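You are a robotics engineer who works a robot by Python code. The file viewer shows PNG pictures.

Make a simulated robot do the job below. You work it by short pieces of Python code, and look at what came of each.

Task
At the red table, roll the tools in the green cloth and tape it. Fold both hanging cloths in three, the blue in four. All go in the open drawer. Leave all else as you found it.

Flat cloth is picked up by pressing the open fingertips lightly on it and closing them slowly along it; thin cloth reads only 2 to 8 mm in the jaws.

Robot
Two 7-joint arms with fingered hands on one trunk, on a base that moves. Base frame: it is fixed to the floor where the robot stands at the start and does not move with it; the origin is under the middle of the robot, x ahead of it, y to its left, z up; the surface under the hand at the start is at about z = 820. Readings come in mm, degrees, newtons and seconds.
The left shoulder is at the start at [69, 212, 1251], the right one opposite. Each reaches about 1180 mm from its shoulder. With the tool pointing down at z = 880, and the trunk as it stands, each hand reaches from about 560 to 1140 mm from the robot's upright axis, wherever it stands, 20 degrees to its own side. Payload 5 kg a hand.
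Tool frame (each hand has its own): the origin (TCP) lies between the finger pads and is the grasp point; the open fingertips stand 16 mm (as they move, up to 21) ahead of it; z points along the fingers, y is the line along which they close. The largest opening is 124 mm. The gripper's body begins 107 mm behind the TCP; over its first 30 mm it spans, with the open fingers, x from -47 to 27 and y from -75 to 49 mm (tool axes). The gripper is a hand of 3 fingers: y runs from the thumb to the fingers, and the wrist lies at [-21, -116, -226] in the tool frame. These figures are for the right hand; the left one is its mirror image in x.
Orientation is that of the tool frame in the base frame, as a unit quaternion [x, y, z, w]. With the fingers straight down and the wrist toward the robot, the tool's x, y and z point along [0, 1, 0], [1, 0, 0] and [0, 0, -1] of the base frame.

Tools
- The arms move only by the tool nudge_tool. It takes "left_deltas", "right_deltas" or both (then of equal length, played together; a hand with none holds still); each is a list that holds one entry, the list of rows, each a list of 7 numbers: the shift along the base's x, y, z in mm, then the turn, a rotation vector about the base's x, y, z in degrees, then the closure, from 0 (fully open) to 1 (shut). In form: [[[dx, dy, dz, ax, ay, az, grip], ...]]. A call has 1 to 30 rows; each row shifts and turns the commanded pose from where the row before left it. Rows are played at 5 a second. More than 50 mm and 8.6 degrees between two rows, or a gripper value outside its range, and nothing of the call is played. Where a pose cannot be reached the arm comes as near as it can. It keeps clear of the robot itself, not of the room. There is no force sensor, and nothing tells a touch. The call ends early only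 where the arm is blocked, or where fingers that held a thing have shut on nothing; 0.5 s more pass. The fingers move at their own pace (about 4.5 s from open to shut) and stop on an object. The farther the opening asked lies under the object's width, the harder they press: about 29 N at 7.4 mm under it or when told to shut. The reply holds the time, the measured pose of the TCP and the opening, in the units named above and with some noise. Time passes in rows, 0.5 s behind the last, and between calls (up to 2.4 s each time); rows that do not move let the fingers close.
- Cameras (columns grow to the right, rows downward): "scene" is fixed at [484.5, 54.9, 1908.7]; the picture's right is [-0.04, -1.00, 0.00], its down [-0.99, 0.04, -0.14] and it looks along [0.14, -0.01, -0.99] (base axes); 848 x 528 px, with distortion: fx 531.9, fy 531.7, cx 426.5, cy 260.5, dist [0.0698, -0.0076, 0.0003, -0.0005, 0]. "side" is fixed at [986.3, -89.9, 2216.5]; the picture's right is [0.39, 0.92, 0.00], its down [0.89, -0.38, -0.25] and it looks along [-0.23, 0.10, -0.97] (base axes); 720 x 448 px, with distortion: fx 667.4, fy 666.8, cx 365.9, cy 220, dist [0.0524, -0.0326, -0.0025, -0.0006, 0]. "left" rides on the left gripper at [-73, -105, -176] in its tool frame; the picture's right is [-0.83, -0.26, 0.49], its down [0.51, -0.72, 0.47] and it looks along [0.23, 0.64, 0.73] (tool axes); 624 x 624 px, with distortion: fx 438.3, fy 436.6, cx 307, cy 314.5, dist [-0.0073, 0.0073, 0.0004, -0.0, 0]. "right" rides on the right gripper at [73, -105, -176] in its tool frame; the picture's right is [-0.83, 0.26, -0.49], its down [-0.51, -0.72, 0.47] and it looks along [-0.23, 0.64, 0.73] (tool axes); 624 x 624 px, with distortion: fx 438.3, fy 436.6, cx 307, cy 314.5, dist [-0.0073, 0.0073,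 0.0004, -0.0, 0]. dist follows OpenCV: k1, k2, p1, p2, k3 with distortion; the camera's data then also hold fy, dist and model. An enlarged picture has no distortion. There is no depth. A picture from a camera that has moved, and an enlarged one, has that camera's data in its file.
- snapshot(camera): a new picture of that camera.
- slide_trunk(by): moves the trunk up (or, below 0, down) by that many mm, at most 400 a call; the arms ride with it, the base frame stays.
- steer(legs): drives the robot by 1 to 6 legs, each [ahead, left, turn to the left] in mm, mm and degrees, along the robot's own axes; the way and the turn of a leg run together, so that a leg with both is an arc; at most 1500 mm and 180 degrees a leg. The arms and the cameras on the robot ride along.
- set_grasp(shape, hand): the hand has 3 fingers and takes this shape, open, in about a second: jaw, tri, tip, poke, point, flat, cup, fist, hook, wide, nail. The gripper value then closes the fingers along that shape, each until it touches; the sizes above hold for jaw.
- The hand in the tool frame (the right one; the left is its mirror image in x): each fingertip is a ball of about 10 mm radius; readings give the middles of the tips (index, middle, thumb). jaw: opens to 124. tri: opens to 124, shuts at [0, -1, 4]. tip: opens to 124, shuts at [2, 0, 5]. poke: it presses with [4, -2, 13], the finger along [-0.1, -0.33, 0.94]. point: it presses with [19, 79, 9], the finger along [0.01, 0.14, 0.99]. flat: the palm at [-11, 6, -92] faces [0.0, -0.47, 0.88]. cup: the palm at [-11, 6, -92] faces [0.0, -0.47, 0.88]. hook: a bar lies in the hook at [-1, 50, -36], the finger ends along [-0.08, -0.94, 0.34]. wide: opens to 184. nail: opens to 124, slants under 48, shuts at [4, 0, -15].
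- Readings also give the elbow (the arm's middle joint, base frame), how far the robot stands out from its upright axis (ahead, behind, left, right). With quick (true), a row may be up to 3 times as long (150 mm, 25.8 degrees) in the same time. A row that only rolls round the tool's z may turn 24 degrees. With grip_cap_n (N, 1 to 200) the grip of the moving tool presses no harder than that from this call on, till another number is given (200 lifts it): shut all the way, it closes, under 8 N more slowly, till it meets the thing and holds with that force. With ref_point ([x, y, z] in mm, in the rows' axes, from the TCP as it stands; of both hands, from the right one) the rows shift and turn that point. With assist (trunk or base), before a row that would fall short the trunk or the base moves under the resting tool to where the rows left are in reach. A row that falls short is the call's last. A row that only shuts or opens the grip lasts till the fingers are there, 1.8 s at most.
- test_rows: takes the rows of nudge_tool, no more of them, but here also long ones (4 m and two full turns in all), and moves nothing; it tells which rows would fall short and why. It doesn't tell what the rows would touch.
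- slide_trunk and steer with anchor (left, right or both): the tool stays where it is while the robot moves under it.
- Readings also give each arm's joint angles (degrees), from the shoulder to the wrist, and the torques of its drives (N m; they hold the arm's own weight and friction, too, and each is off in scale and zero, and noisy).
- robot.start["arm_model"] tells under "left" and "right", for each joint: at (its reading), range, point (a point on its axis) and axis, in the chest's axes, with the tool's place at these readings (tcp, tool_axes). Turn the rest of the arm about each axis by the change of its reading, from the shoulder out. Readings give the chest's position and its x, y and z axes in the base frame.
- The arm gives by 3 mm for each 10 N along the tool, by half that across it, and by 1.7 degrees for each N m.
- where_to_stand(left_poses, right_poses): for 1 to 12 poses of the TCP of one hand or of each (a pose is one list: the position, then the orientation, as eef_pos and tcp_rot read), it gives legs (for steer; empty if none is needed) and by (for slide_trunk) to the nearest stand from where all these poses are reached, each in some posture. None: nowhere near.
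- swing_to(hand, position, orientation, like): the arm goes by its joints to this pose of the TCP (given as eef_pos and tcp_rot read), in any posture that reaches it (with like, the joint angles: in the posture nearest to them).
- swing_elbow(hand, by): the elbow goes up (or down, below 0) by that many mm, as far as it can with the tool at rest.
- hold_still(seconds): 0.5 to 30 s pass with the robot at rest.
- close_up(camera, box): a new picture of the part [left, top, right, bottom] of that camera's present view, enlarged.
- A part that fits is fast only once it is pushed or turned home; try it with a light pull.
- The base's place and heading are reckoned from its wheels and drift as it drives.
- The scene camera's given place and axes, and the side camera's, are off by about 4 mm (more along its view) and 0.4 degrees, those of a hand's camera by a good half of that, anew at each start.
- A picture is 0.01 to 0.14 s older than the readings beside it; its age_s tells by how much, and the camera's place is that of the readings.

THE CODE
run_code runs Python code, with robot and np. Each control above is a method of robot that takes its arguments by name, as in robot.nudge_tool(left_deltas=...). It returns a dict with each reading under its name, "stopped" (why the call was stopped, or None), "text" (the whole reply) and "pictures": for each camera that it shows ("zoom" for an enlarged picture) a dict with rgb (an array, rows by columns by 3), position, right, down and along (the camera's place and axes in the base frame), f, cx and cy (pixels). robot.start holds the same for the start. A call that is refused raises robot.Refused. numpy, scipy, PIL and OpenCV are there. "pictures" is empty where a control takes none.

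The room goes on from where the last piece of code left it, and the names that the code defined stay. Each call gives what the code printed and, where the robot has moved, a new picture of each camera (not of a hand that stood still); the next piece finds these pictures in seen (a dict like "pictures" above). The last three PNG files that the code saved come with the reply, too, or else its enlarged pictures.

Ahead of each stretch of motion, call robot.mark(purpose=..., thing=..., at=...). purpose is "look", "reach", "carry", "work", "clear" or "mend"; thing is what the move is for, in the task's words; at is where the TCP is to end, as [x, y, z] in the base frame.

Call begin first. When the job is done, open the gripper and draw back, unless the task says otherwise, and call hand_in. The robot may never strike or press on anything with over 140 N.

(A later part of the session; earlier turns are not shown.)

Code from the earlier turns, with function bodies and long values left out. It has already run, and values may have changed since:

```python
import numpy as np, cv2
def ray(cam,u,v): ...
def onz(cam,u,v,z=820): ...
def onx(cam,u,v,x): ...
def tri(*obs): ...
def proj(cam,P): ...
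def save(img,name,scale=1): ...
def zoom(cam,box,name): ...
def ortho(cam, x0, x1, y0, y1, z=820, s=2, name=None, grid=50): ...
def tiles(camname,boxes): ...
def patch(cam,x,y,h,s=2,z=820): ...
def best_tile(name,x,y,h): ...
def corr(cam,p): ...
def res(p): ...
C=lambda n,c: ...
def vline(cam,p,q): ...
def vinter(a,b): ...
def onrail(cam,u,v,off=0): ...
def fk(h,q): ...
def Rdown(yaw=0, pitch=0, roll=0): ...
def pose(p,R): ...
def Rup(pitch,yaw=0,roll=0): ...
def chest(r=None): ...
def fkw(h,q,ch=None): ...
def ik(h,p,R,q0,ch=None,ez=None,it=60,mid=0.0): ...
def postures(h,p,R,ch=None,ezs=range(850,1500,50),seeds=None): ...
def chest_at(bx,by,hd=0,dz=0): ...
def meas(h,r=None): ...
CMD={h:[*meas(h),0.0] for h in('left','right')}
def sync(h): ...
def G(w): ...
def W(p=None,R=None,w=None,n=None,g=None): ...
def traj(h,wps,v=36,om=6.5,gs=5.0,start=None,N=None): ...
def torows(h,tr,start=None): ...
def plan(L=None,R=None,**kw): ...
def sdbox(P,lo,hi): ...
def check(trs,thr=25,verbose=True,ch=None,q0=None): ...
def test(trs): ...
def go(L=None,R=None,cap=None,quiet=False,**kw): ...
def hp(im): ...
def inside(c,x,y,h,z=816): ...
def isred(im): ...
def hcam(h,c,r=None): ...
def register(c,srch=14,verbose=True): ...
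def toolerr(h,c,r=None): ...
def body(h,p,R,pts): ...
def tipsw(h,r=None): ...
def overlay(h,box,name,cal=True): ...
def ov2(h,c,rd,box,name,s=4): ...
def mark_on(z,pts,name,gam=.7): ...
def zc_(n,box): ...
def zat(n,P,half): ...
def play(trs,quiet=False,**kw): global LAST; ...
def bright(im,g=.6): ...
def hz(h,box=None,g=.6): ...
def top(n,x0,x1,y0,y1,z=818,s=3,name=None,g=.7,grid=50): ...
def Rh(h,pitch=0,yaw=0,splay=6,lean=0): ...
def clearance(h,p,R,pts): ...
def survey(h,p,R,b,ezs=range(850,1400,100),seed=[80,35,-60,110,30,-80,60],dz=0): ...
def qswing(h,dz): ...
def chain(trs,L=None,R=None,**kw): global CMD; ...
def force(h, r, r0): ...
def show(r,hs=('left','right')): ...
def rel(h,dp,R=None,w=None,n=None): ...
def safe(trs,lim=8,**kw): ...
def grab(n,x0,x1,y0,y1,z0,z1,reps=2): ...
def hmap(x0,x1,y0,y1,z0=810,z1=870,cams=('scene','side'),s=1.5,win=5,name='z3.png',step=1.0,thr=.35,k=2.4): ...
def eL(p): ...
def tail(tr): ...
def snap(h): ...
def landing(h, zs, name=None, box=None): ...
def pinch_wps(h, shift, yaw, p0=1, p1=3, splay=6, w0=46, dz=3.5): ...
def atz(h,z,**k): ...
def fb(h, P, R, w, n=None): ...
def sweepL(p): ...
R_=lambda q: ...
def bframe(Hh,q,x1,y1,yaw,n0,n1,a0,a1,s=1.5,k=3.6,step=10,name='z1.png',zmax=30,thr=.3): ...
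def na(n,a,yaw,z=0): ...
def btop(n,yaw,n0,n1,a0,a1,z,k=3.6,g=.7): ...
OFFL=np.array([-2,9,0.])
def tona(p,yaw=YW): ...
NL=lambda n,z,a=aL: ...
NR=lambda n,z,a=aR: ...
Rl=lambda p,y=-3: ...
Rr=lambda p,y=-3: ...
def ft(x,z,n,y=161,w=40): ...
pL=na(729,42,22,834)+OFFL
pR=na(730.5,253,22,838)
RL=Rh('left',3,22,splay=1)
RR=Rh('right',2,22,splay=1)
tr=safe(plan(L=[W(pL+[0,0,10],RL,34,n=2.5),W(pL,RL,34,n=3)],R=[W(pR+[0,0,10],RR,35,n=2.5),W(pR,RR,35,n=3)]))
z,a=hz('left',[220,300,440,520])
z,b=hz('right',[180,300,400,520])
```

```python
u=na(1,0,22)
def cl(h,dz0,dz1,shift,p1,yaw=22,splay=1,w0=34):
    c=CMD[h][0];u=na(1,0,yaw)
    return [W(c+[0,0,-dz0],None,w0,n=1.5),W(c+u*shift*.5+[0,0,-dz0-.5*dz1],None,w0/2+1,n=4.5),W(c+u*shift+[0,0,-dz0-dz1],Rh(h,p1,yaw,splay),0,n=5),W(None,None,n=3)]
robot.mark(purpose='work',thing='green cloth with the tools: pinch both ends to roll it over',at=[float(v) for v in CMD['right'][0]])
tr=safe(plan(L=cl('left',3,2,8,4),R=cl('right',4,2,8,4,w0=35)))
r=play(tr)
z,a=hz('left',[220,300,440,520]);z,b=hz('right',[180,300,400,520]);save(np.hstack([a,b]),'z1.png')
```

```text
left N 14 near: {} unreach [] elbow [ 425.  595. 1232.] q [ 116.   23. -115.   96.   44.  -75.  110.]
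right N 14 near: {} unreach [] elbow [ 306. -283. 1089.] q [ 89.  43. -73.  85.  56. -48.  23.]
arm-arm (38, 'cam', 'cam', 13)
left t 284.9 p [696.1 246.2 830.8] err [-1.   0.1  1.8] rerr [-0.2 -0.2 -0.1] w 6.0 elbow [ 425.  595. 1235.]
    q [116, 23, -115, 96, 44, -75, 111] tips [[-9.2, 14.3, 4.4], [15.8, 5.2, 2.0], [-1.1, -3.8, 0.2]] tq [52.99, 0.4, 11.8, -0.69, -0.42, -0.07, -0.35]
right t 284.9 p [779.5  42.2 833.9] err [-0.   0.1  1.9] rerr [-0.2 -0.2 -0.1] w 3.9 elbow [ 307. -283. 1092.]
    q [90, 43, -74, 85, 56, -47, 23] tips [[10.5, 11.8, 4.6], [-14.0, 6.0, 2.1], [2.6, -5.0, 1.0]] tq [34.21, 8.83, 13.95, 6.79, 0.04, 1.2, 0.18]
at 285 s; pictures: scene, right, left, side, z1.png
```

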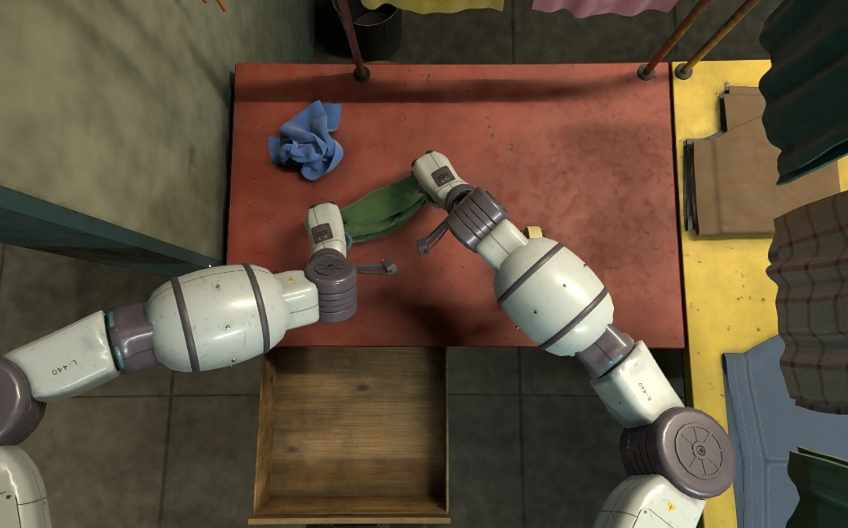

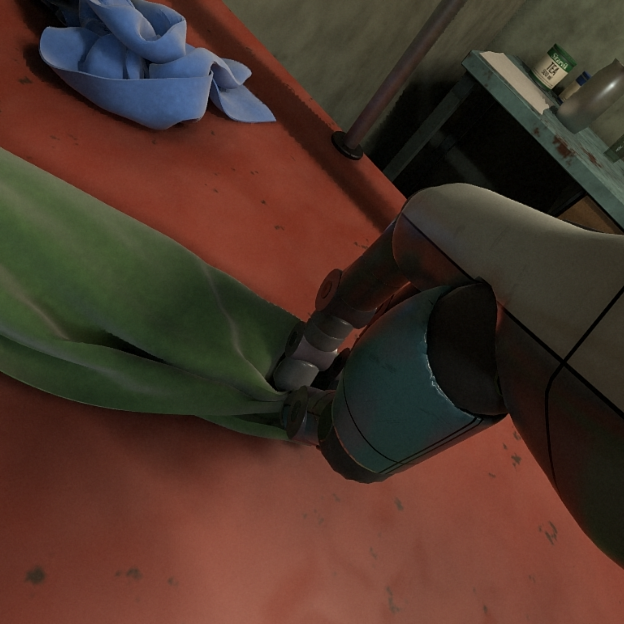

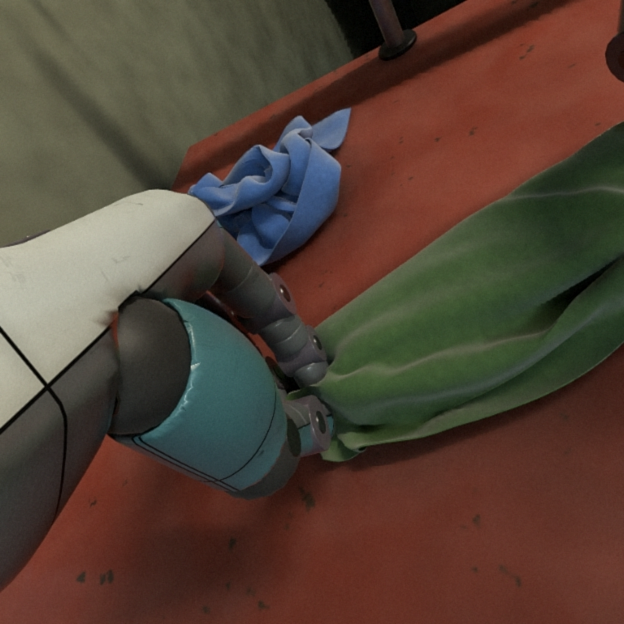

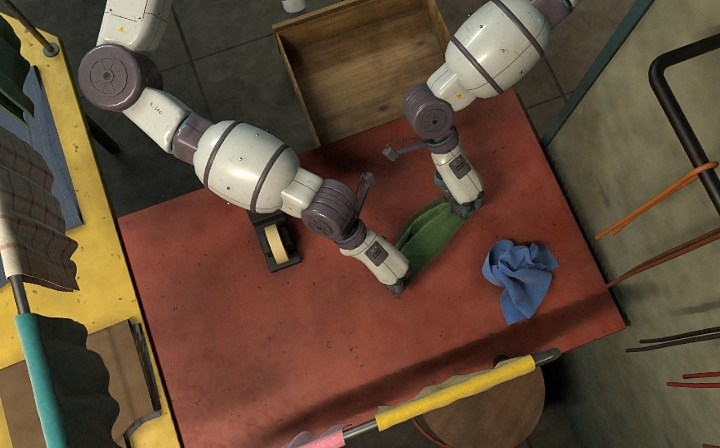

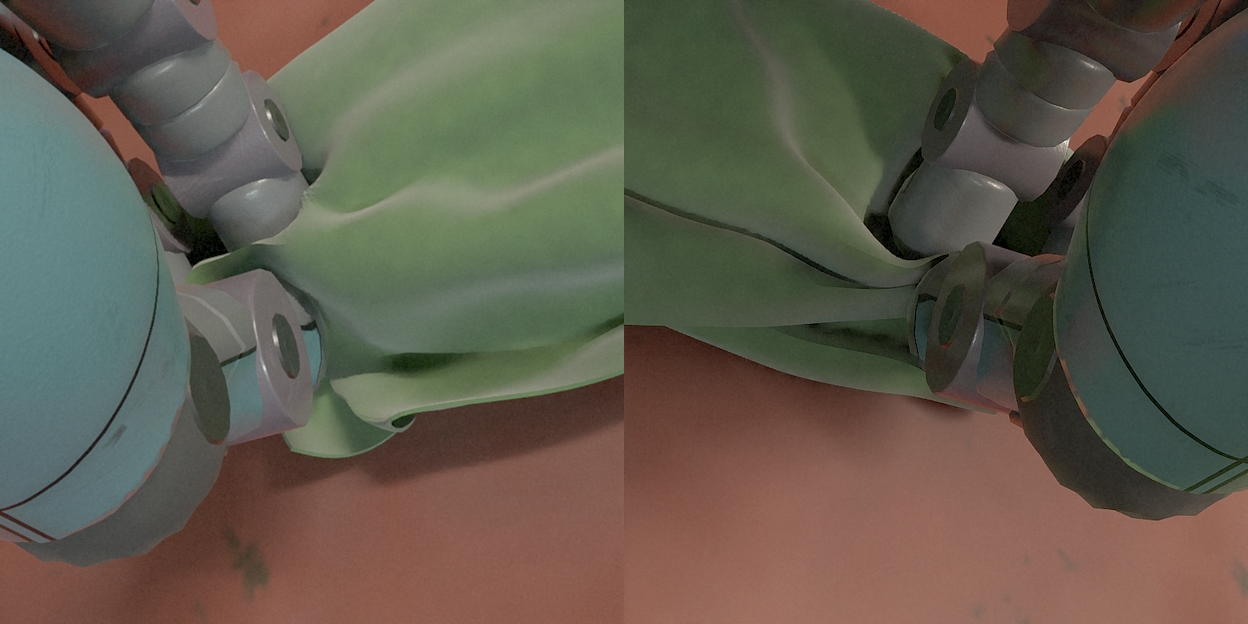

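```python
tr=safe(plan(L=[rel('left',na(-4,-1.5,22,28),n=6)],R=[rel('right',na(-4,1.5,22,28),n=6)]))
r=play(tr)
z,a=hz('left',[240,290,520,570]);z,b=hz('right',[100,290,380,570]);save(np.hstack([a,b]),'z1.png')
a=btop('scene',22,660,830,0,310,835,k=3.2); b=btop('side',22,660,830,0,310,835,k=3.2)
save(np.vstack([a,b]),'z2.png')
```

```text
left N 6 near: {} unreach [] elbow [ 423.  600. 1251.] q [ 118.   23. -114.   98.   46.  -76.  110.]
right N 6 near: {} unreach [] elbow [ 305. -290. 1104.] q [ 91.  44. -73.  87.  57. -49.  23.]
arm-arm (38, 'cam', 'cam', 0)
left t 287.9 p [692.4 245.8 856.7] err [-0.4 -0.2 -0.3] rerr [-0.1  0.  -0.1] w 5.7 elbow [ 424.  601. 1252.]
    q [118, 23, -114, 98, 46, -76, 110] tips [[-9.2, 14.3, 4.4], [15.8, 5.2, 2.0], [-1.1, -3.8, 0.2]] tq [56.6, -0.09, 13.54, -1.3, -0.73, -0.21, -0.37]
right t 287.9 p [776.6  39.6 860.2] err [0.2 0.4 0.2] rerr [-0.2 -0.2 -0.1] w 0.0 elbow [ 305. -290. 1103.]
    q [91, 44, -73, 87, 57, -50, 23] tips [[7.7, 11.4, 4.9], [-15.9, 5.7, 2.2], [0.3, -3.7, 2.5]] tq [36.72, 9.73, 15.46, 6.57, -0.12, 1.34, 0.17]
at 288 s; pictures: scene, right, left, side, z1.png, z2.png
```

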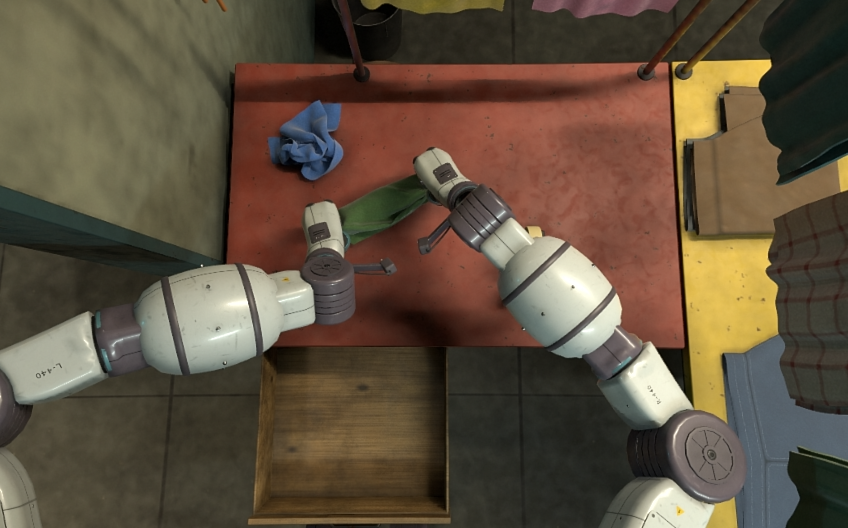

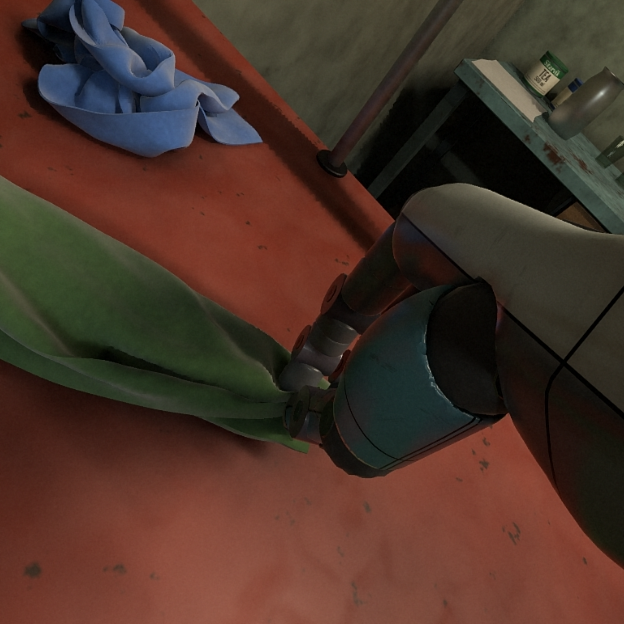

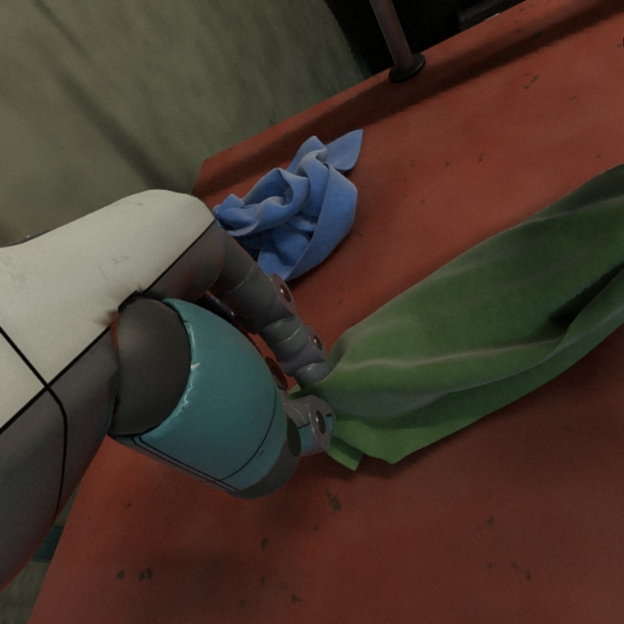

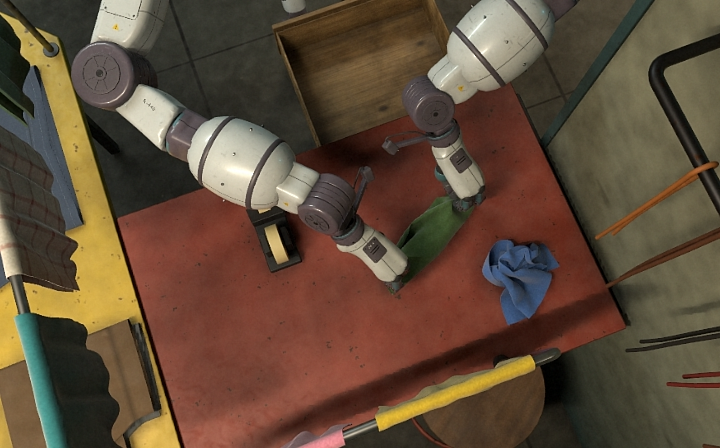

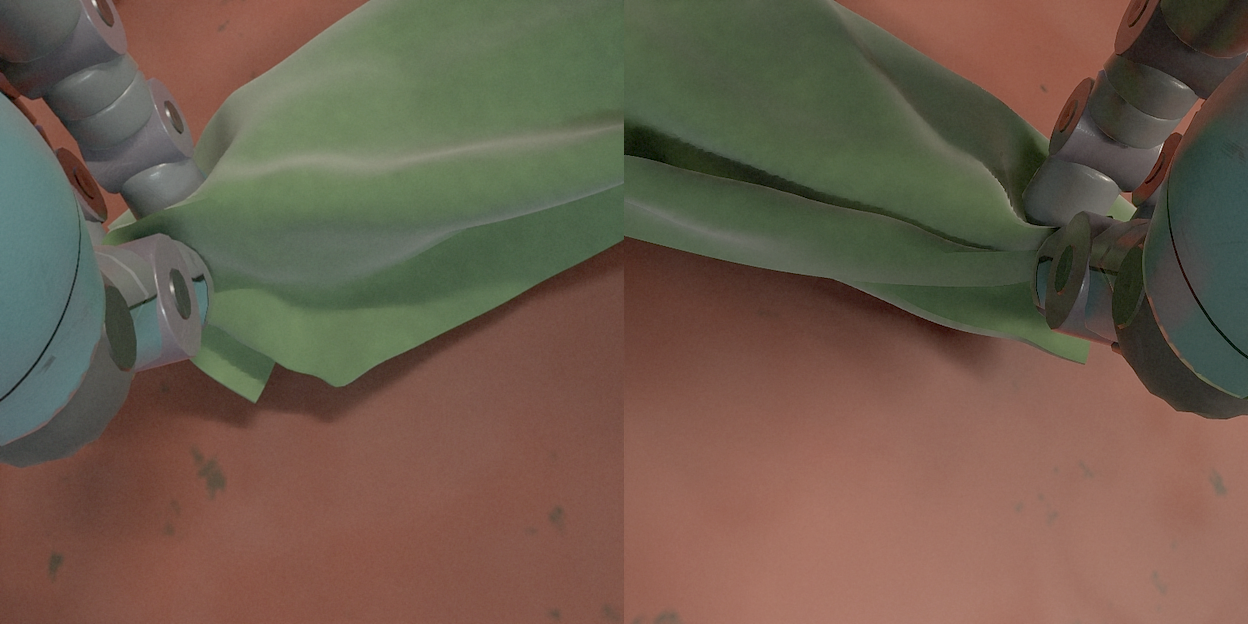

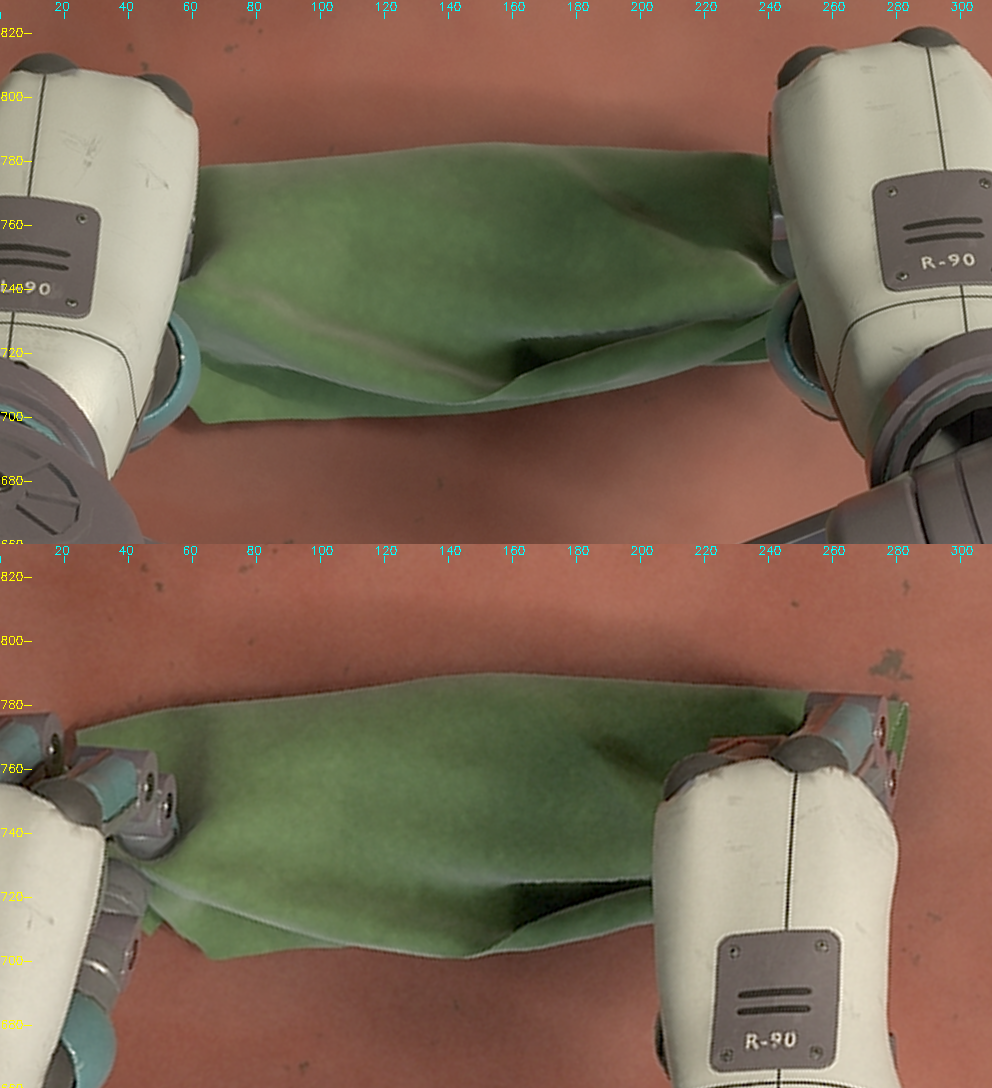

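```python
z=zat('side',na(755,270,22,835),26);a=bright(z['rgb'],.6)
z2=zat('side',na(745,35,22,835),26);b=bright(z2['rgb'],.6)
save(np.hstack([a,b]),'z1.png')
z,a=hz('right',[240,340,360,480]);z,b=hz('right',[0,300,200,480]);print(a.shape,b.shape)
save(np.hstack([a[:560],b[:560]]),'z2.png')
Hh,q,im=hmap(620,850,0,300,k=3,win=2.5,thr=.3,z0=810,z1=870,name=None)
bframe(Hh,q,850,300,22,680,810,10,300,name='z3.png',zmax=50)
```

```text
(624, 624, 3) (624, 624, 3)
at 288 s; pictures: z1.png, z2.png, z3.png
```

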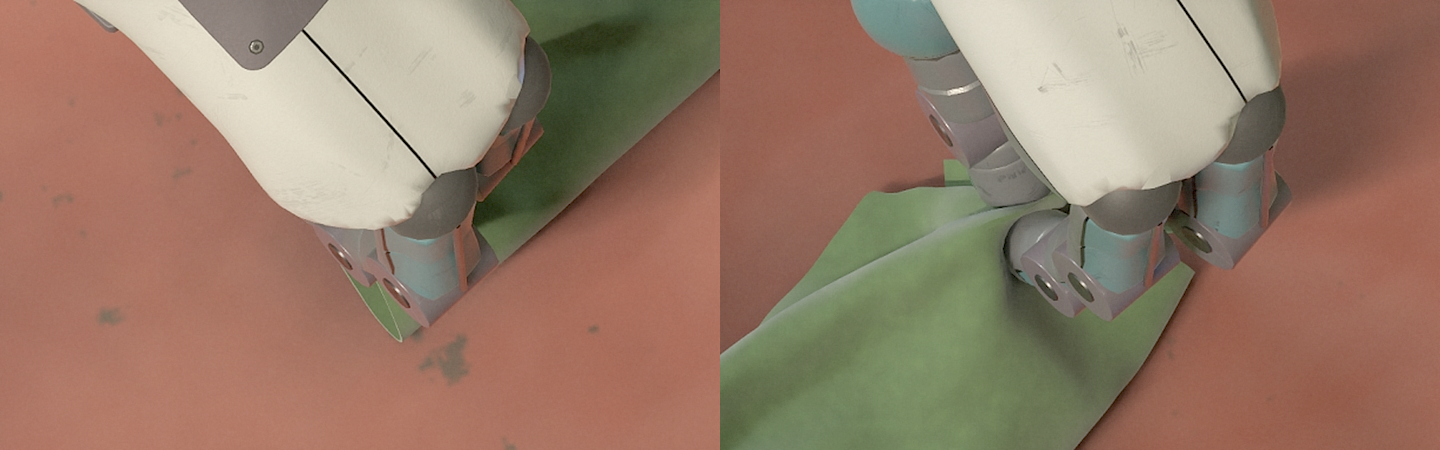

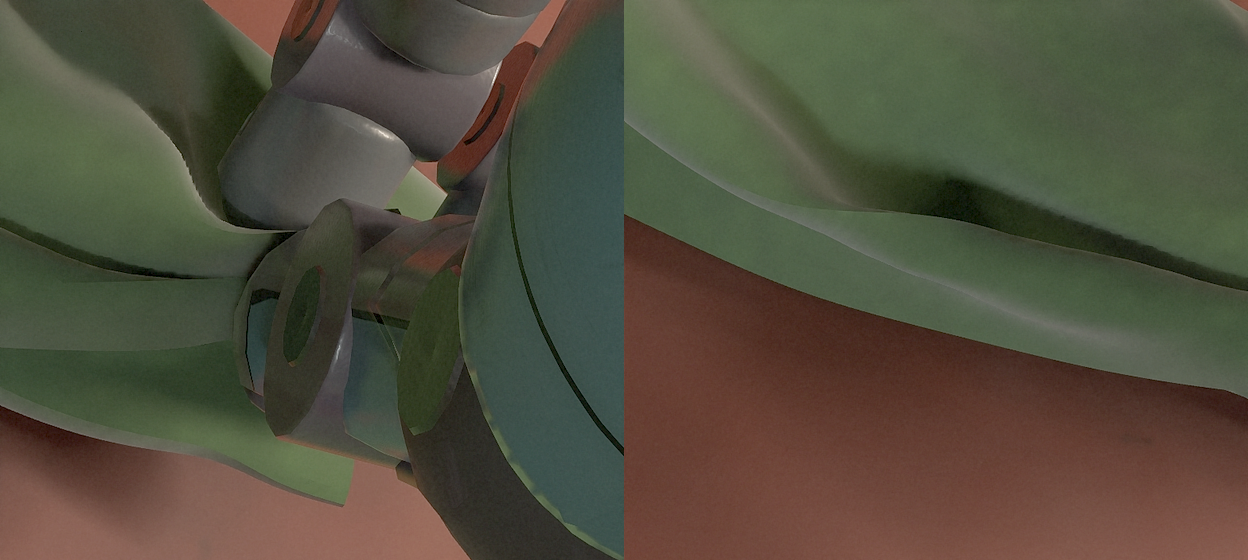

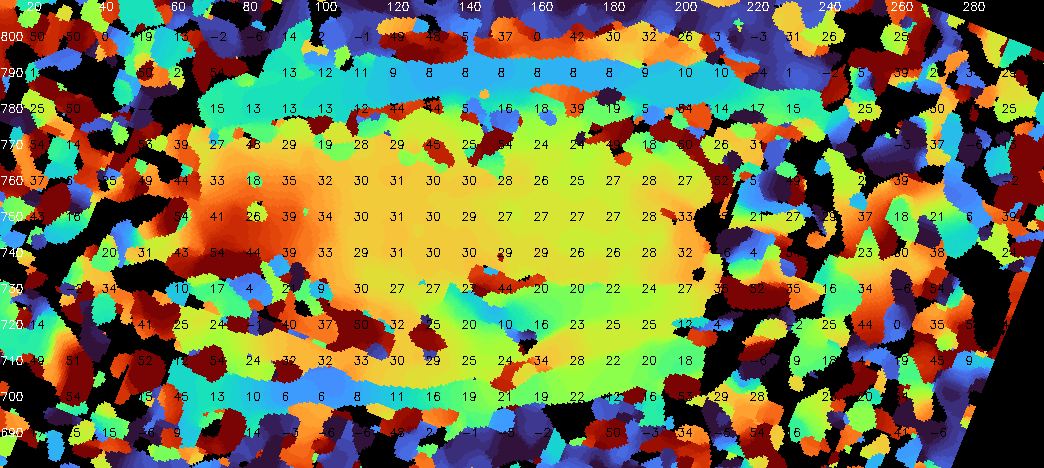

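```python
tr=safe(plan(L=[rel('left',na(9,0,22,25),n=6)],R=[rel('right',na(12,0,22,22),n=6)]))
r=play(tr)
z,a=hz('left',[240,250,620,624]);z,b=hz('right',[0,230,390,620]);save(np.hstack([a,b]),'z1.png')
a=btop('scene',22,660,830,0,310,845,k=3.2); b=btop('side',22,660,830,0,310,845,k=3.2)
save(np.vstack([a,b]),'z2.png')
```

```text
left N 6 near: {} unreach [] elbow [ 422.  604. 1266.] q [ 120.   24. -114.   98.   48.  -76.  108.]
right N 6 near: {} unreach [] elbow [ 315. -284. 1111.] q [ 92.  43. -72.  86.  59. -51.  22.]
arm-arm (41, 'cam', 'cam', 5)
left t 289.4 p [700.6 249.4 881.7] err [-0.5 -0.  -0.3] rerr [-0.1  0.  -0.1] w 5.7 elbow [ 421.  606. 1263.]
    q [119, 24, -113, 98, 48, -77, 108] tips [[-9.2, 14.3, 4.4], [15.8, 5.2, 2.0], [-1.1, -3.8, 0.2]] tq [57.37, -0.48, 13.82, -1.06, -0.74, -0.15, -0.29]
right t 289.4 p [787.8  44.5 882.3] err [0.3 0.8 0.3] rerr [-0.2 -0.2 -0.1] w 0.0 elbow [ 315. -284. 1110.]
    q [92, 43, -72, 86, 58, -51, 22] tips [[7.7, 11.4, 4.9], [-15.9, 5.7, 2.2], [0.3, -3.7, 2.5]] tq [36.4, 8.25, 16.09, 6.06, -0.2, 1.44, 0.13]
at 290 s; pictures: scene, right, left, side, z1.png, z2.png
```

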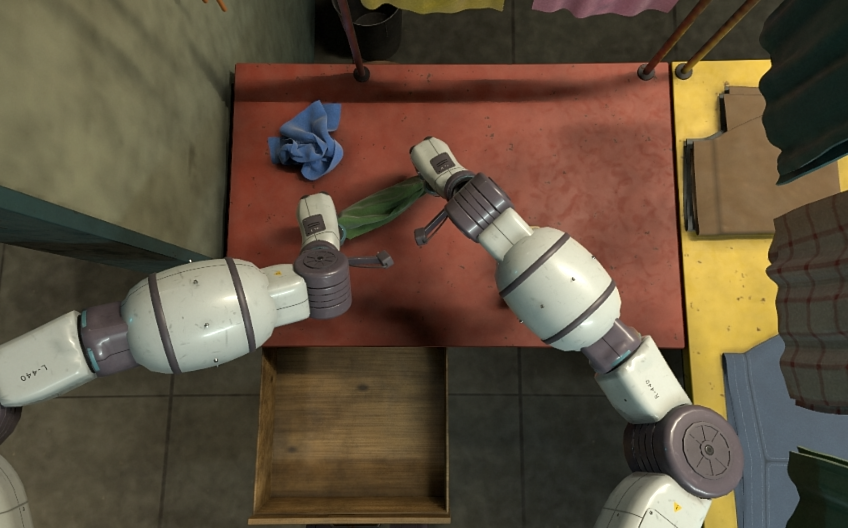

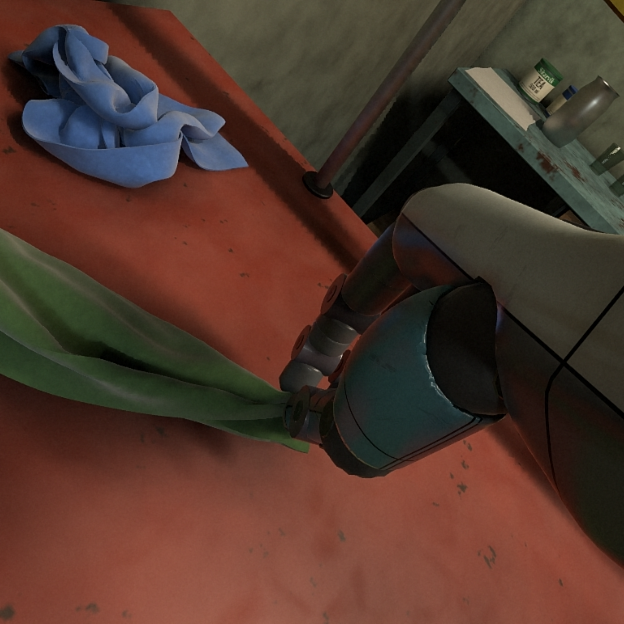

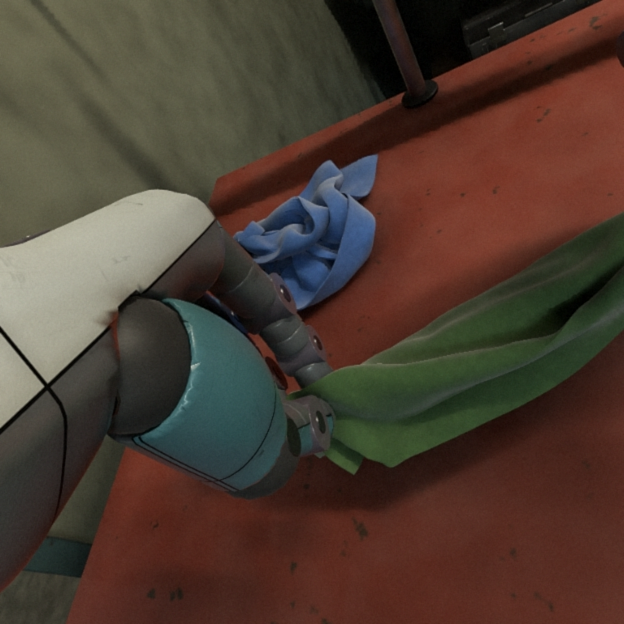

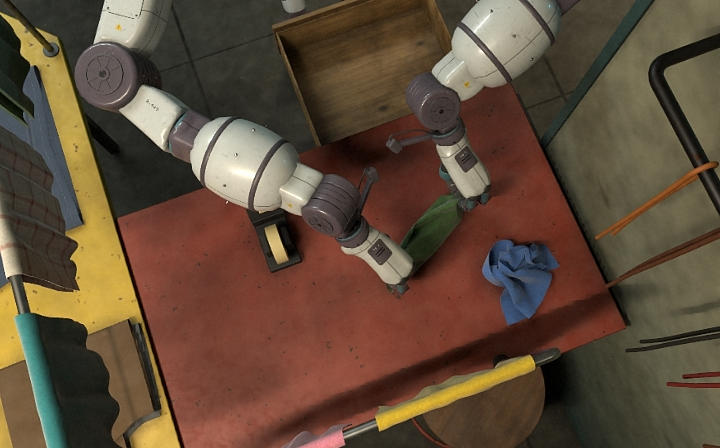

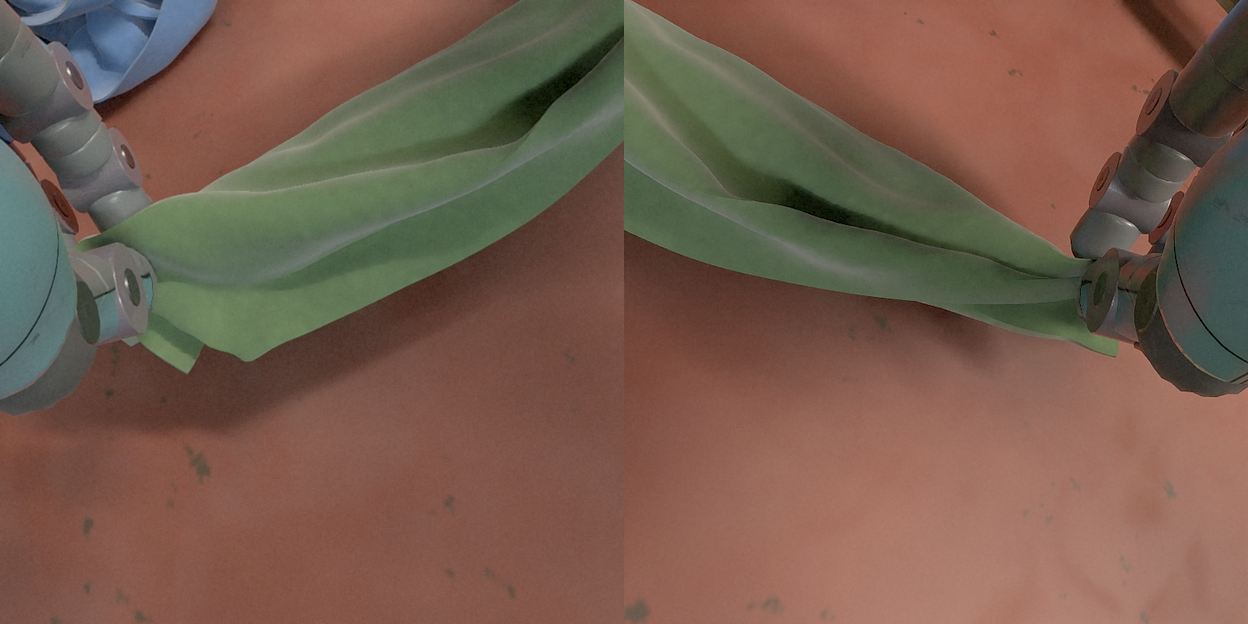

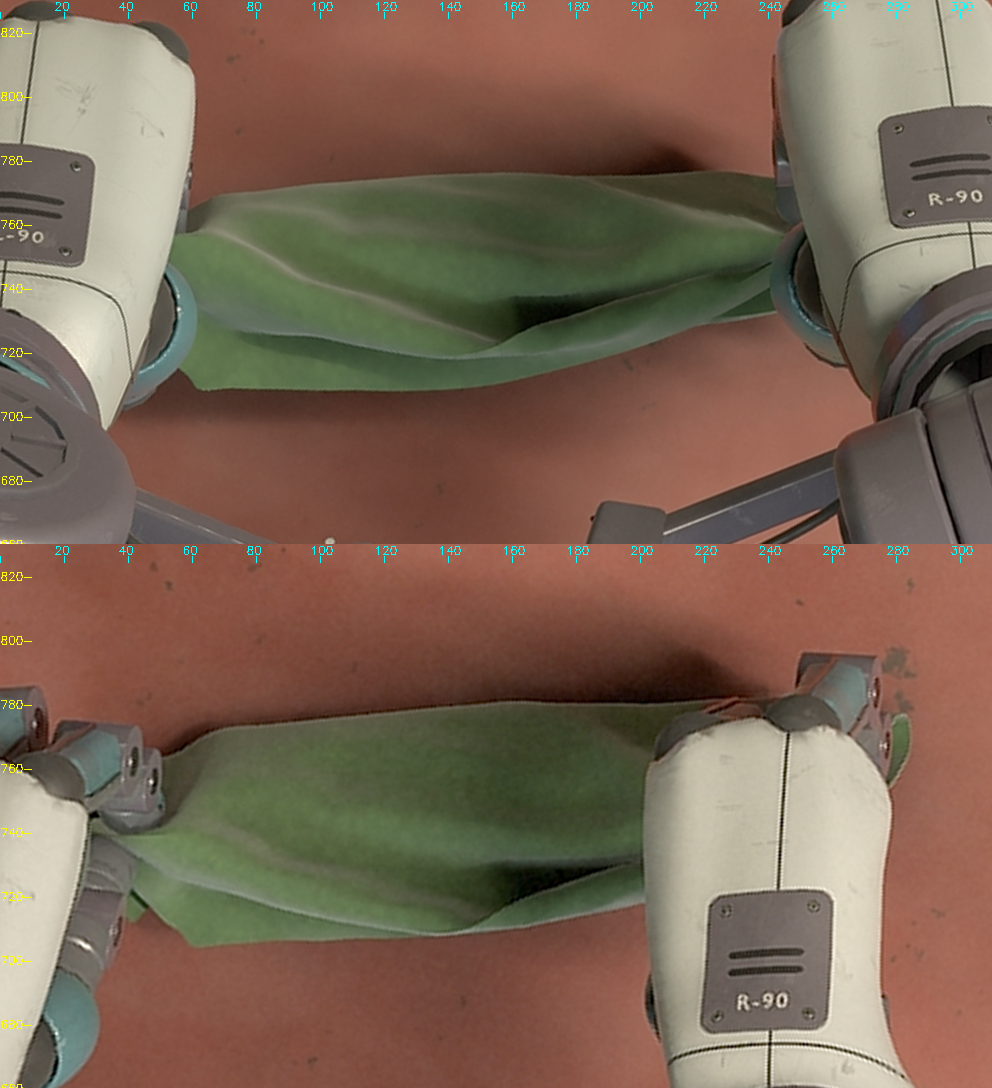

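```python
z,b=hz('right',[60,300,390,630-6])
for n_ in(726,750,785):
    P=np.array([na(n_,a_,22,818) for a_ in(160,200,240,276)]);uv=proj(z,P).round().astype(np.int32)
    cv2.polylines(b,[uv],False,(255,255,0),1)
z,a=hz('left',[240,290,570,620])
for n_ in(722,750,785):
    P=np.array([na(n_,a_,22,818)+OFFL for a_ in(23,60,100,160)]);uv=proj(z,P).round().astype(np.int32)
    cv2.polylines(a,[uv],False,(255,255,0),1)
save(np.hstack([a,b]),'z1.png')
Hh,q,im=hmap(620,850,0,300,k=3,win=2.5,thr=.3,z0=810,z1=890,name=None)
bframe(Hh,q,850,300,22,690,800,10,300,name='z3.png',zmax=70)
```

```text
at 293 s; pictures: z1.png, z3.png
```

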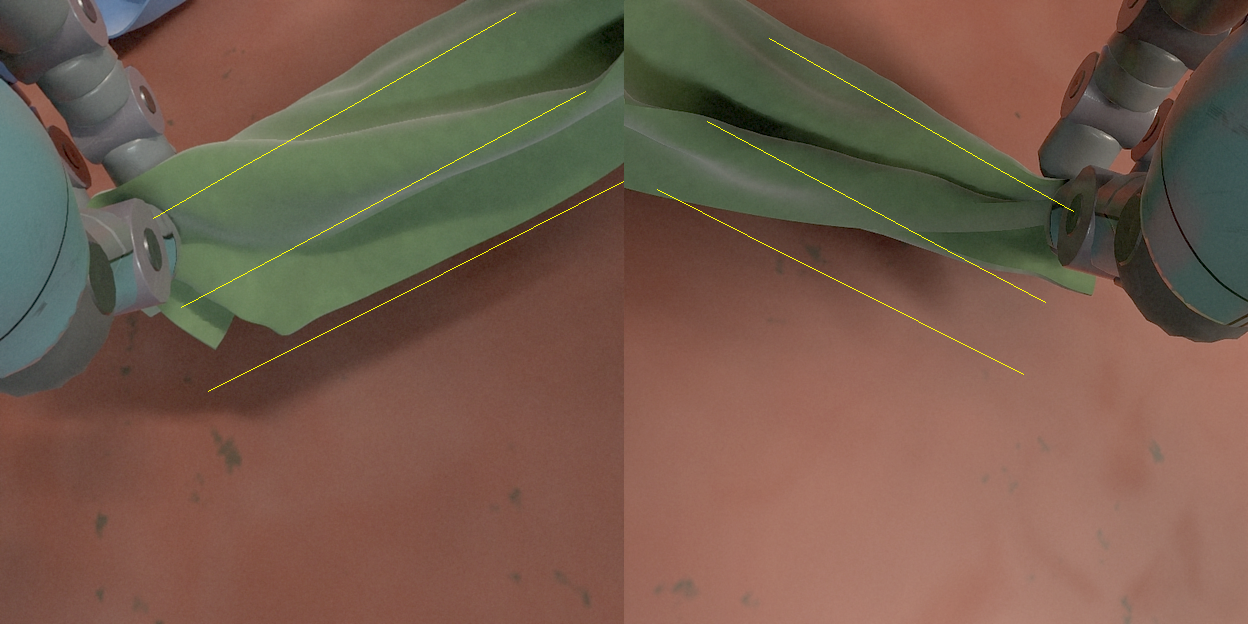

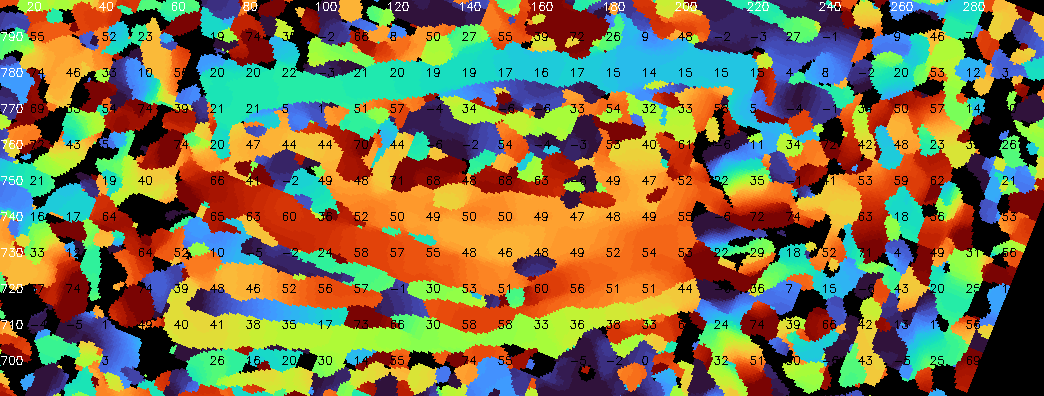

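```python
for pit in(-10,-20,-30):
    print('pitch',pit)
    tr=plan(L=[rel('left',[-6,0,22]),W([640,240,915],Rh('left',pit,0,3)),W([715,240,850],Rh('left',pit,0,3))],R=[rel('right',[-10,-2,22]),W([642,17.5,917],Rh('right',pit,0,3)),W([717,17.5,852],Rh('right',pit,0,3))])
    check(tr)
print([ (j['range']) for j in robot.start['arm_model']['left']['joints']] if 'joints' in robot.start['arm_model']['left'] else robot.start['arm_model']['left'])
```

```text
pitch -10
left N 11 near: {} unreach [] elbow [ 418.  617. 1248.] q [ 117.   25. -111.   88.   65.  -57.   72.]
right N 11 near: {} unreach [] elbow [ 304. -295. 1110.] q [ 92.  45. -73.  92.  54. -69.  45.]
arm-arm (41, 'cam', 'cam', 3)
pitch -20
left N 12 near: {'wall': (17, 'fore', 11)} unreach [] elbow [ 424.  599. 1237.] q [ 116.   23. -108.   80.   78.  -62.   60.]
right N 12 near: {} unreach [] elbow [ 329. -271. 1118.] q [ 94.  41. -74.  84.  64. -75.  39.]
arm-arm (41, 'cam', 'cam', 0)
pitch -30
left N 14 near: {'wall': (14, 'fore', 11)} unreach [] elbow [ 431.  574. 1222.] q [ 114.   20. -105.   71.   89.  -68.   50.]
right N 14 near: {} unreach [] elbow [ 353. -241. 1125.] q [ 97.  37. -75.  75.  72. -82.  34.]
arm-arm (41, 'cam', 'cam', 0)
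{'at': [42.3, 60.44, 5.25, 139.47, 59.04, -99.98, 39.92], 'range': [[-66.0, 170.0], [-23.0, 147.0], [-147.0, 147.0], [2.0, 144.0], [-164.0, 164.0], [-115.0, 115.0], [-172.0, 172.0]], 'point': [[20.0, 127.9, 0.0], [20.0, 211.7, 0.0], [67.6, 336.6, -52.4], [203.3, 629.5, -148.4], [256.8, 561.7, -30.8], [314.2, 372.0, 194.7], [363.1, 371.9, 169.5]], 'axis': [[0.0, -1.0, 0.0], [0.7396, 0.0, 0.673], [-0.332, -0.8699, 0.3648], [0.6507, -0.4912, -0.579], [-0.1914, 0.6319, -0.7511], [-0.2954, -0.7668, -0.5698], [-0.8887, 0.0016, 0.4585]], 'slides': [False, False, False, False, False, False, False], 'tcp': [516.4, 350.3, 41.8], 'tool_axes': [[0.0015, 1.0, -0.0006], [0.901, -0.0012, 0.4338], [0.4338, -0.0012, -0.901]]}
at 293 s; pictures: none, as the robot has not moved
```

```python
robot.mark(purpose='work',thing='green cloth with the tools: roll it over',at=[642,17.5,912])
tr=safe(plan(L=[W(CMD['left'][0]+[-6,0,20],Rh('left',0,20,1),n=3),W([640,240,912],Rh('left',-20,0,3),n=8)],R=[W(CMD['right'][0]+[-10,-3,22],Rh('right',0,20,1),n=3),W([642,17,914],Rh('right',-20,0,3),n=8)]))
r=play(tr)
z,a=hz('left',[240,250,620,624]);z,b=hz('right',[0,230,390,620]);save(np.hstack([a,b]),'z1.png')
a=btop('scene',0,580,720,-270,30,865,k=3.2); b=btop('side',0,580,720,-270,30,865,k=3.2)
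save(np.vstack([a,b]),'z2.png')
```

```text
left N 11 near: {} unreach [] elbow [ 406.  643. 1278.] q [ 121.   29. -107.   96.   77.  -67.   69.]
right N 11 near: {} unreach [] elbow [ 294. -318. 1144.] q [ 96.  49. -73. 100.  66. -81.  46.]
arm-arm (41, 'cam', 'cam', 0)
left t 295.7 p [639.4 240.  912.3] err [-0.6  0.   0.3] rerr [-0.2 -0.2  0.2] w 5.7 elbow [ 405.  644. 1280.]
    q [121, 29, -108, 96, 77, -66, 70] tips [[-9.2, 14.3, 4.4], [15.8, 5.2, 2.0], [0.4, -3.9, -0.2]] tq [55.88, -0.43, 14.51, -2.06, -0.18, 0.42, -0.37]
right t 295.7 p [641.9  17.3 913.9] err [-0.1  0.3 -0.1] rerr [-0.1  0.1  0.3] w 0.0 elbow [ 294. -319. 1146.]
    q [96, 49, -74, 100, 66, -81, 46] tips [[7.7, 11.4, 4.9], [-15.9, 5.7, 2.2], [0.3, -3.7, 2.5]] tq [34.35, 7.06, 15.14, 4.34, -0.16, 0.47, 0.0]
at 296 s; pictures: scene, right, left, side, z1.png, z2.png
```

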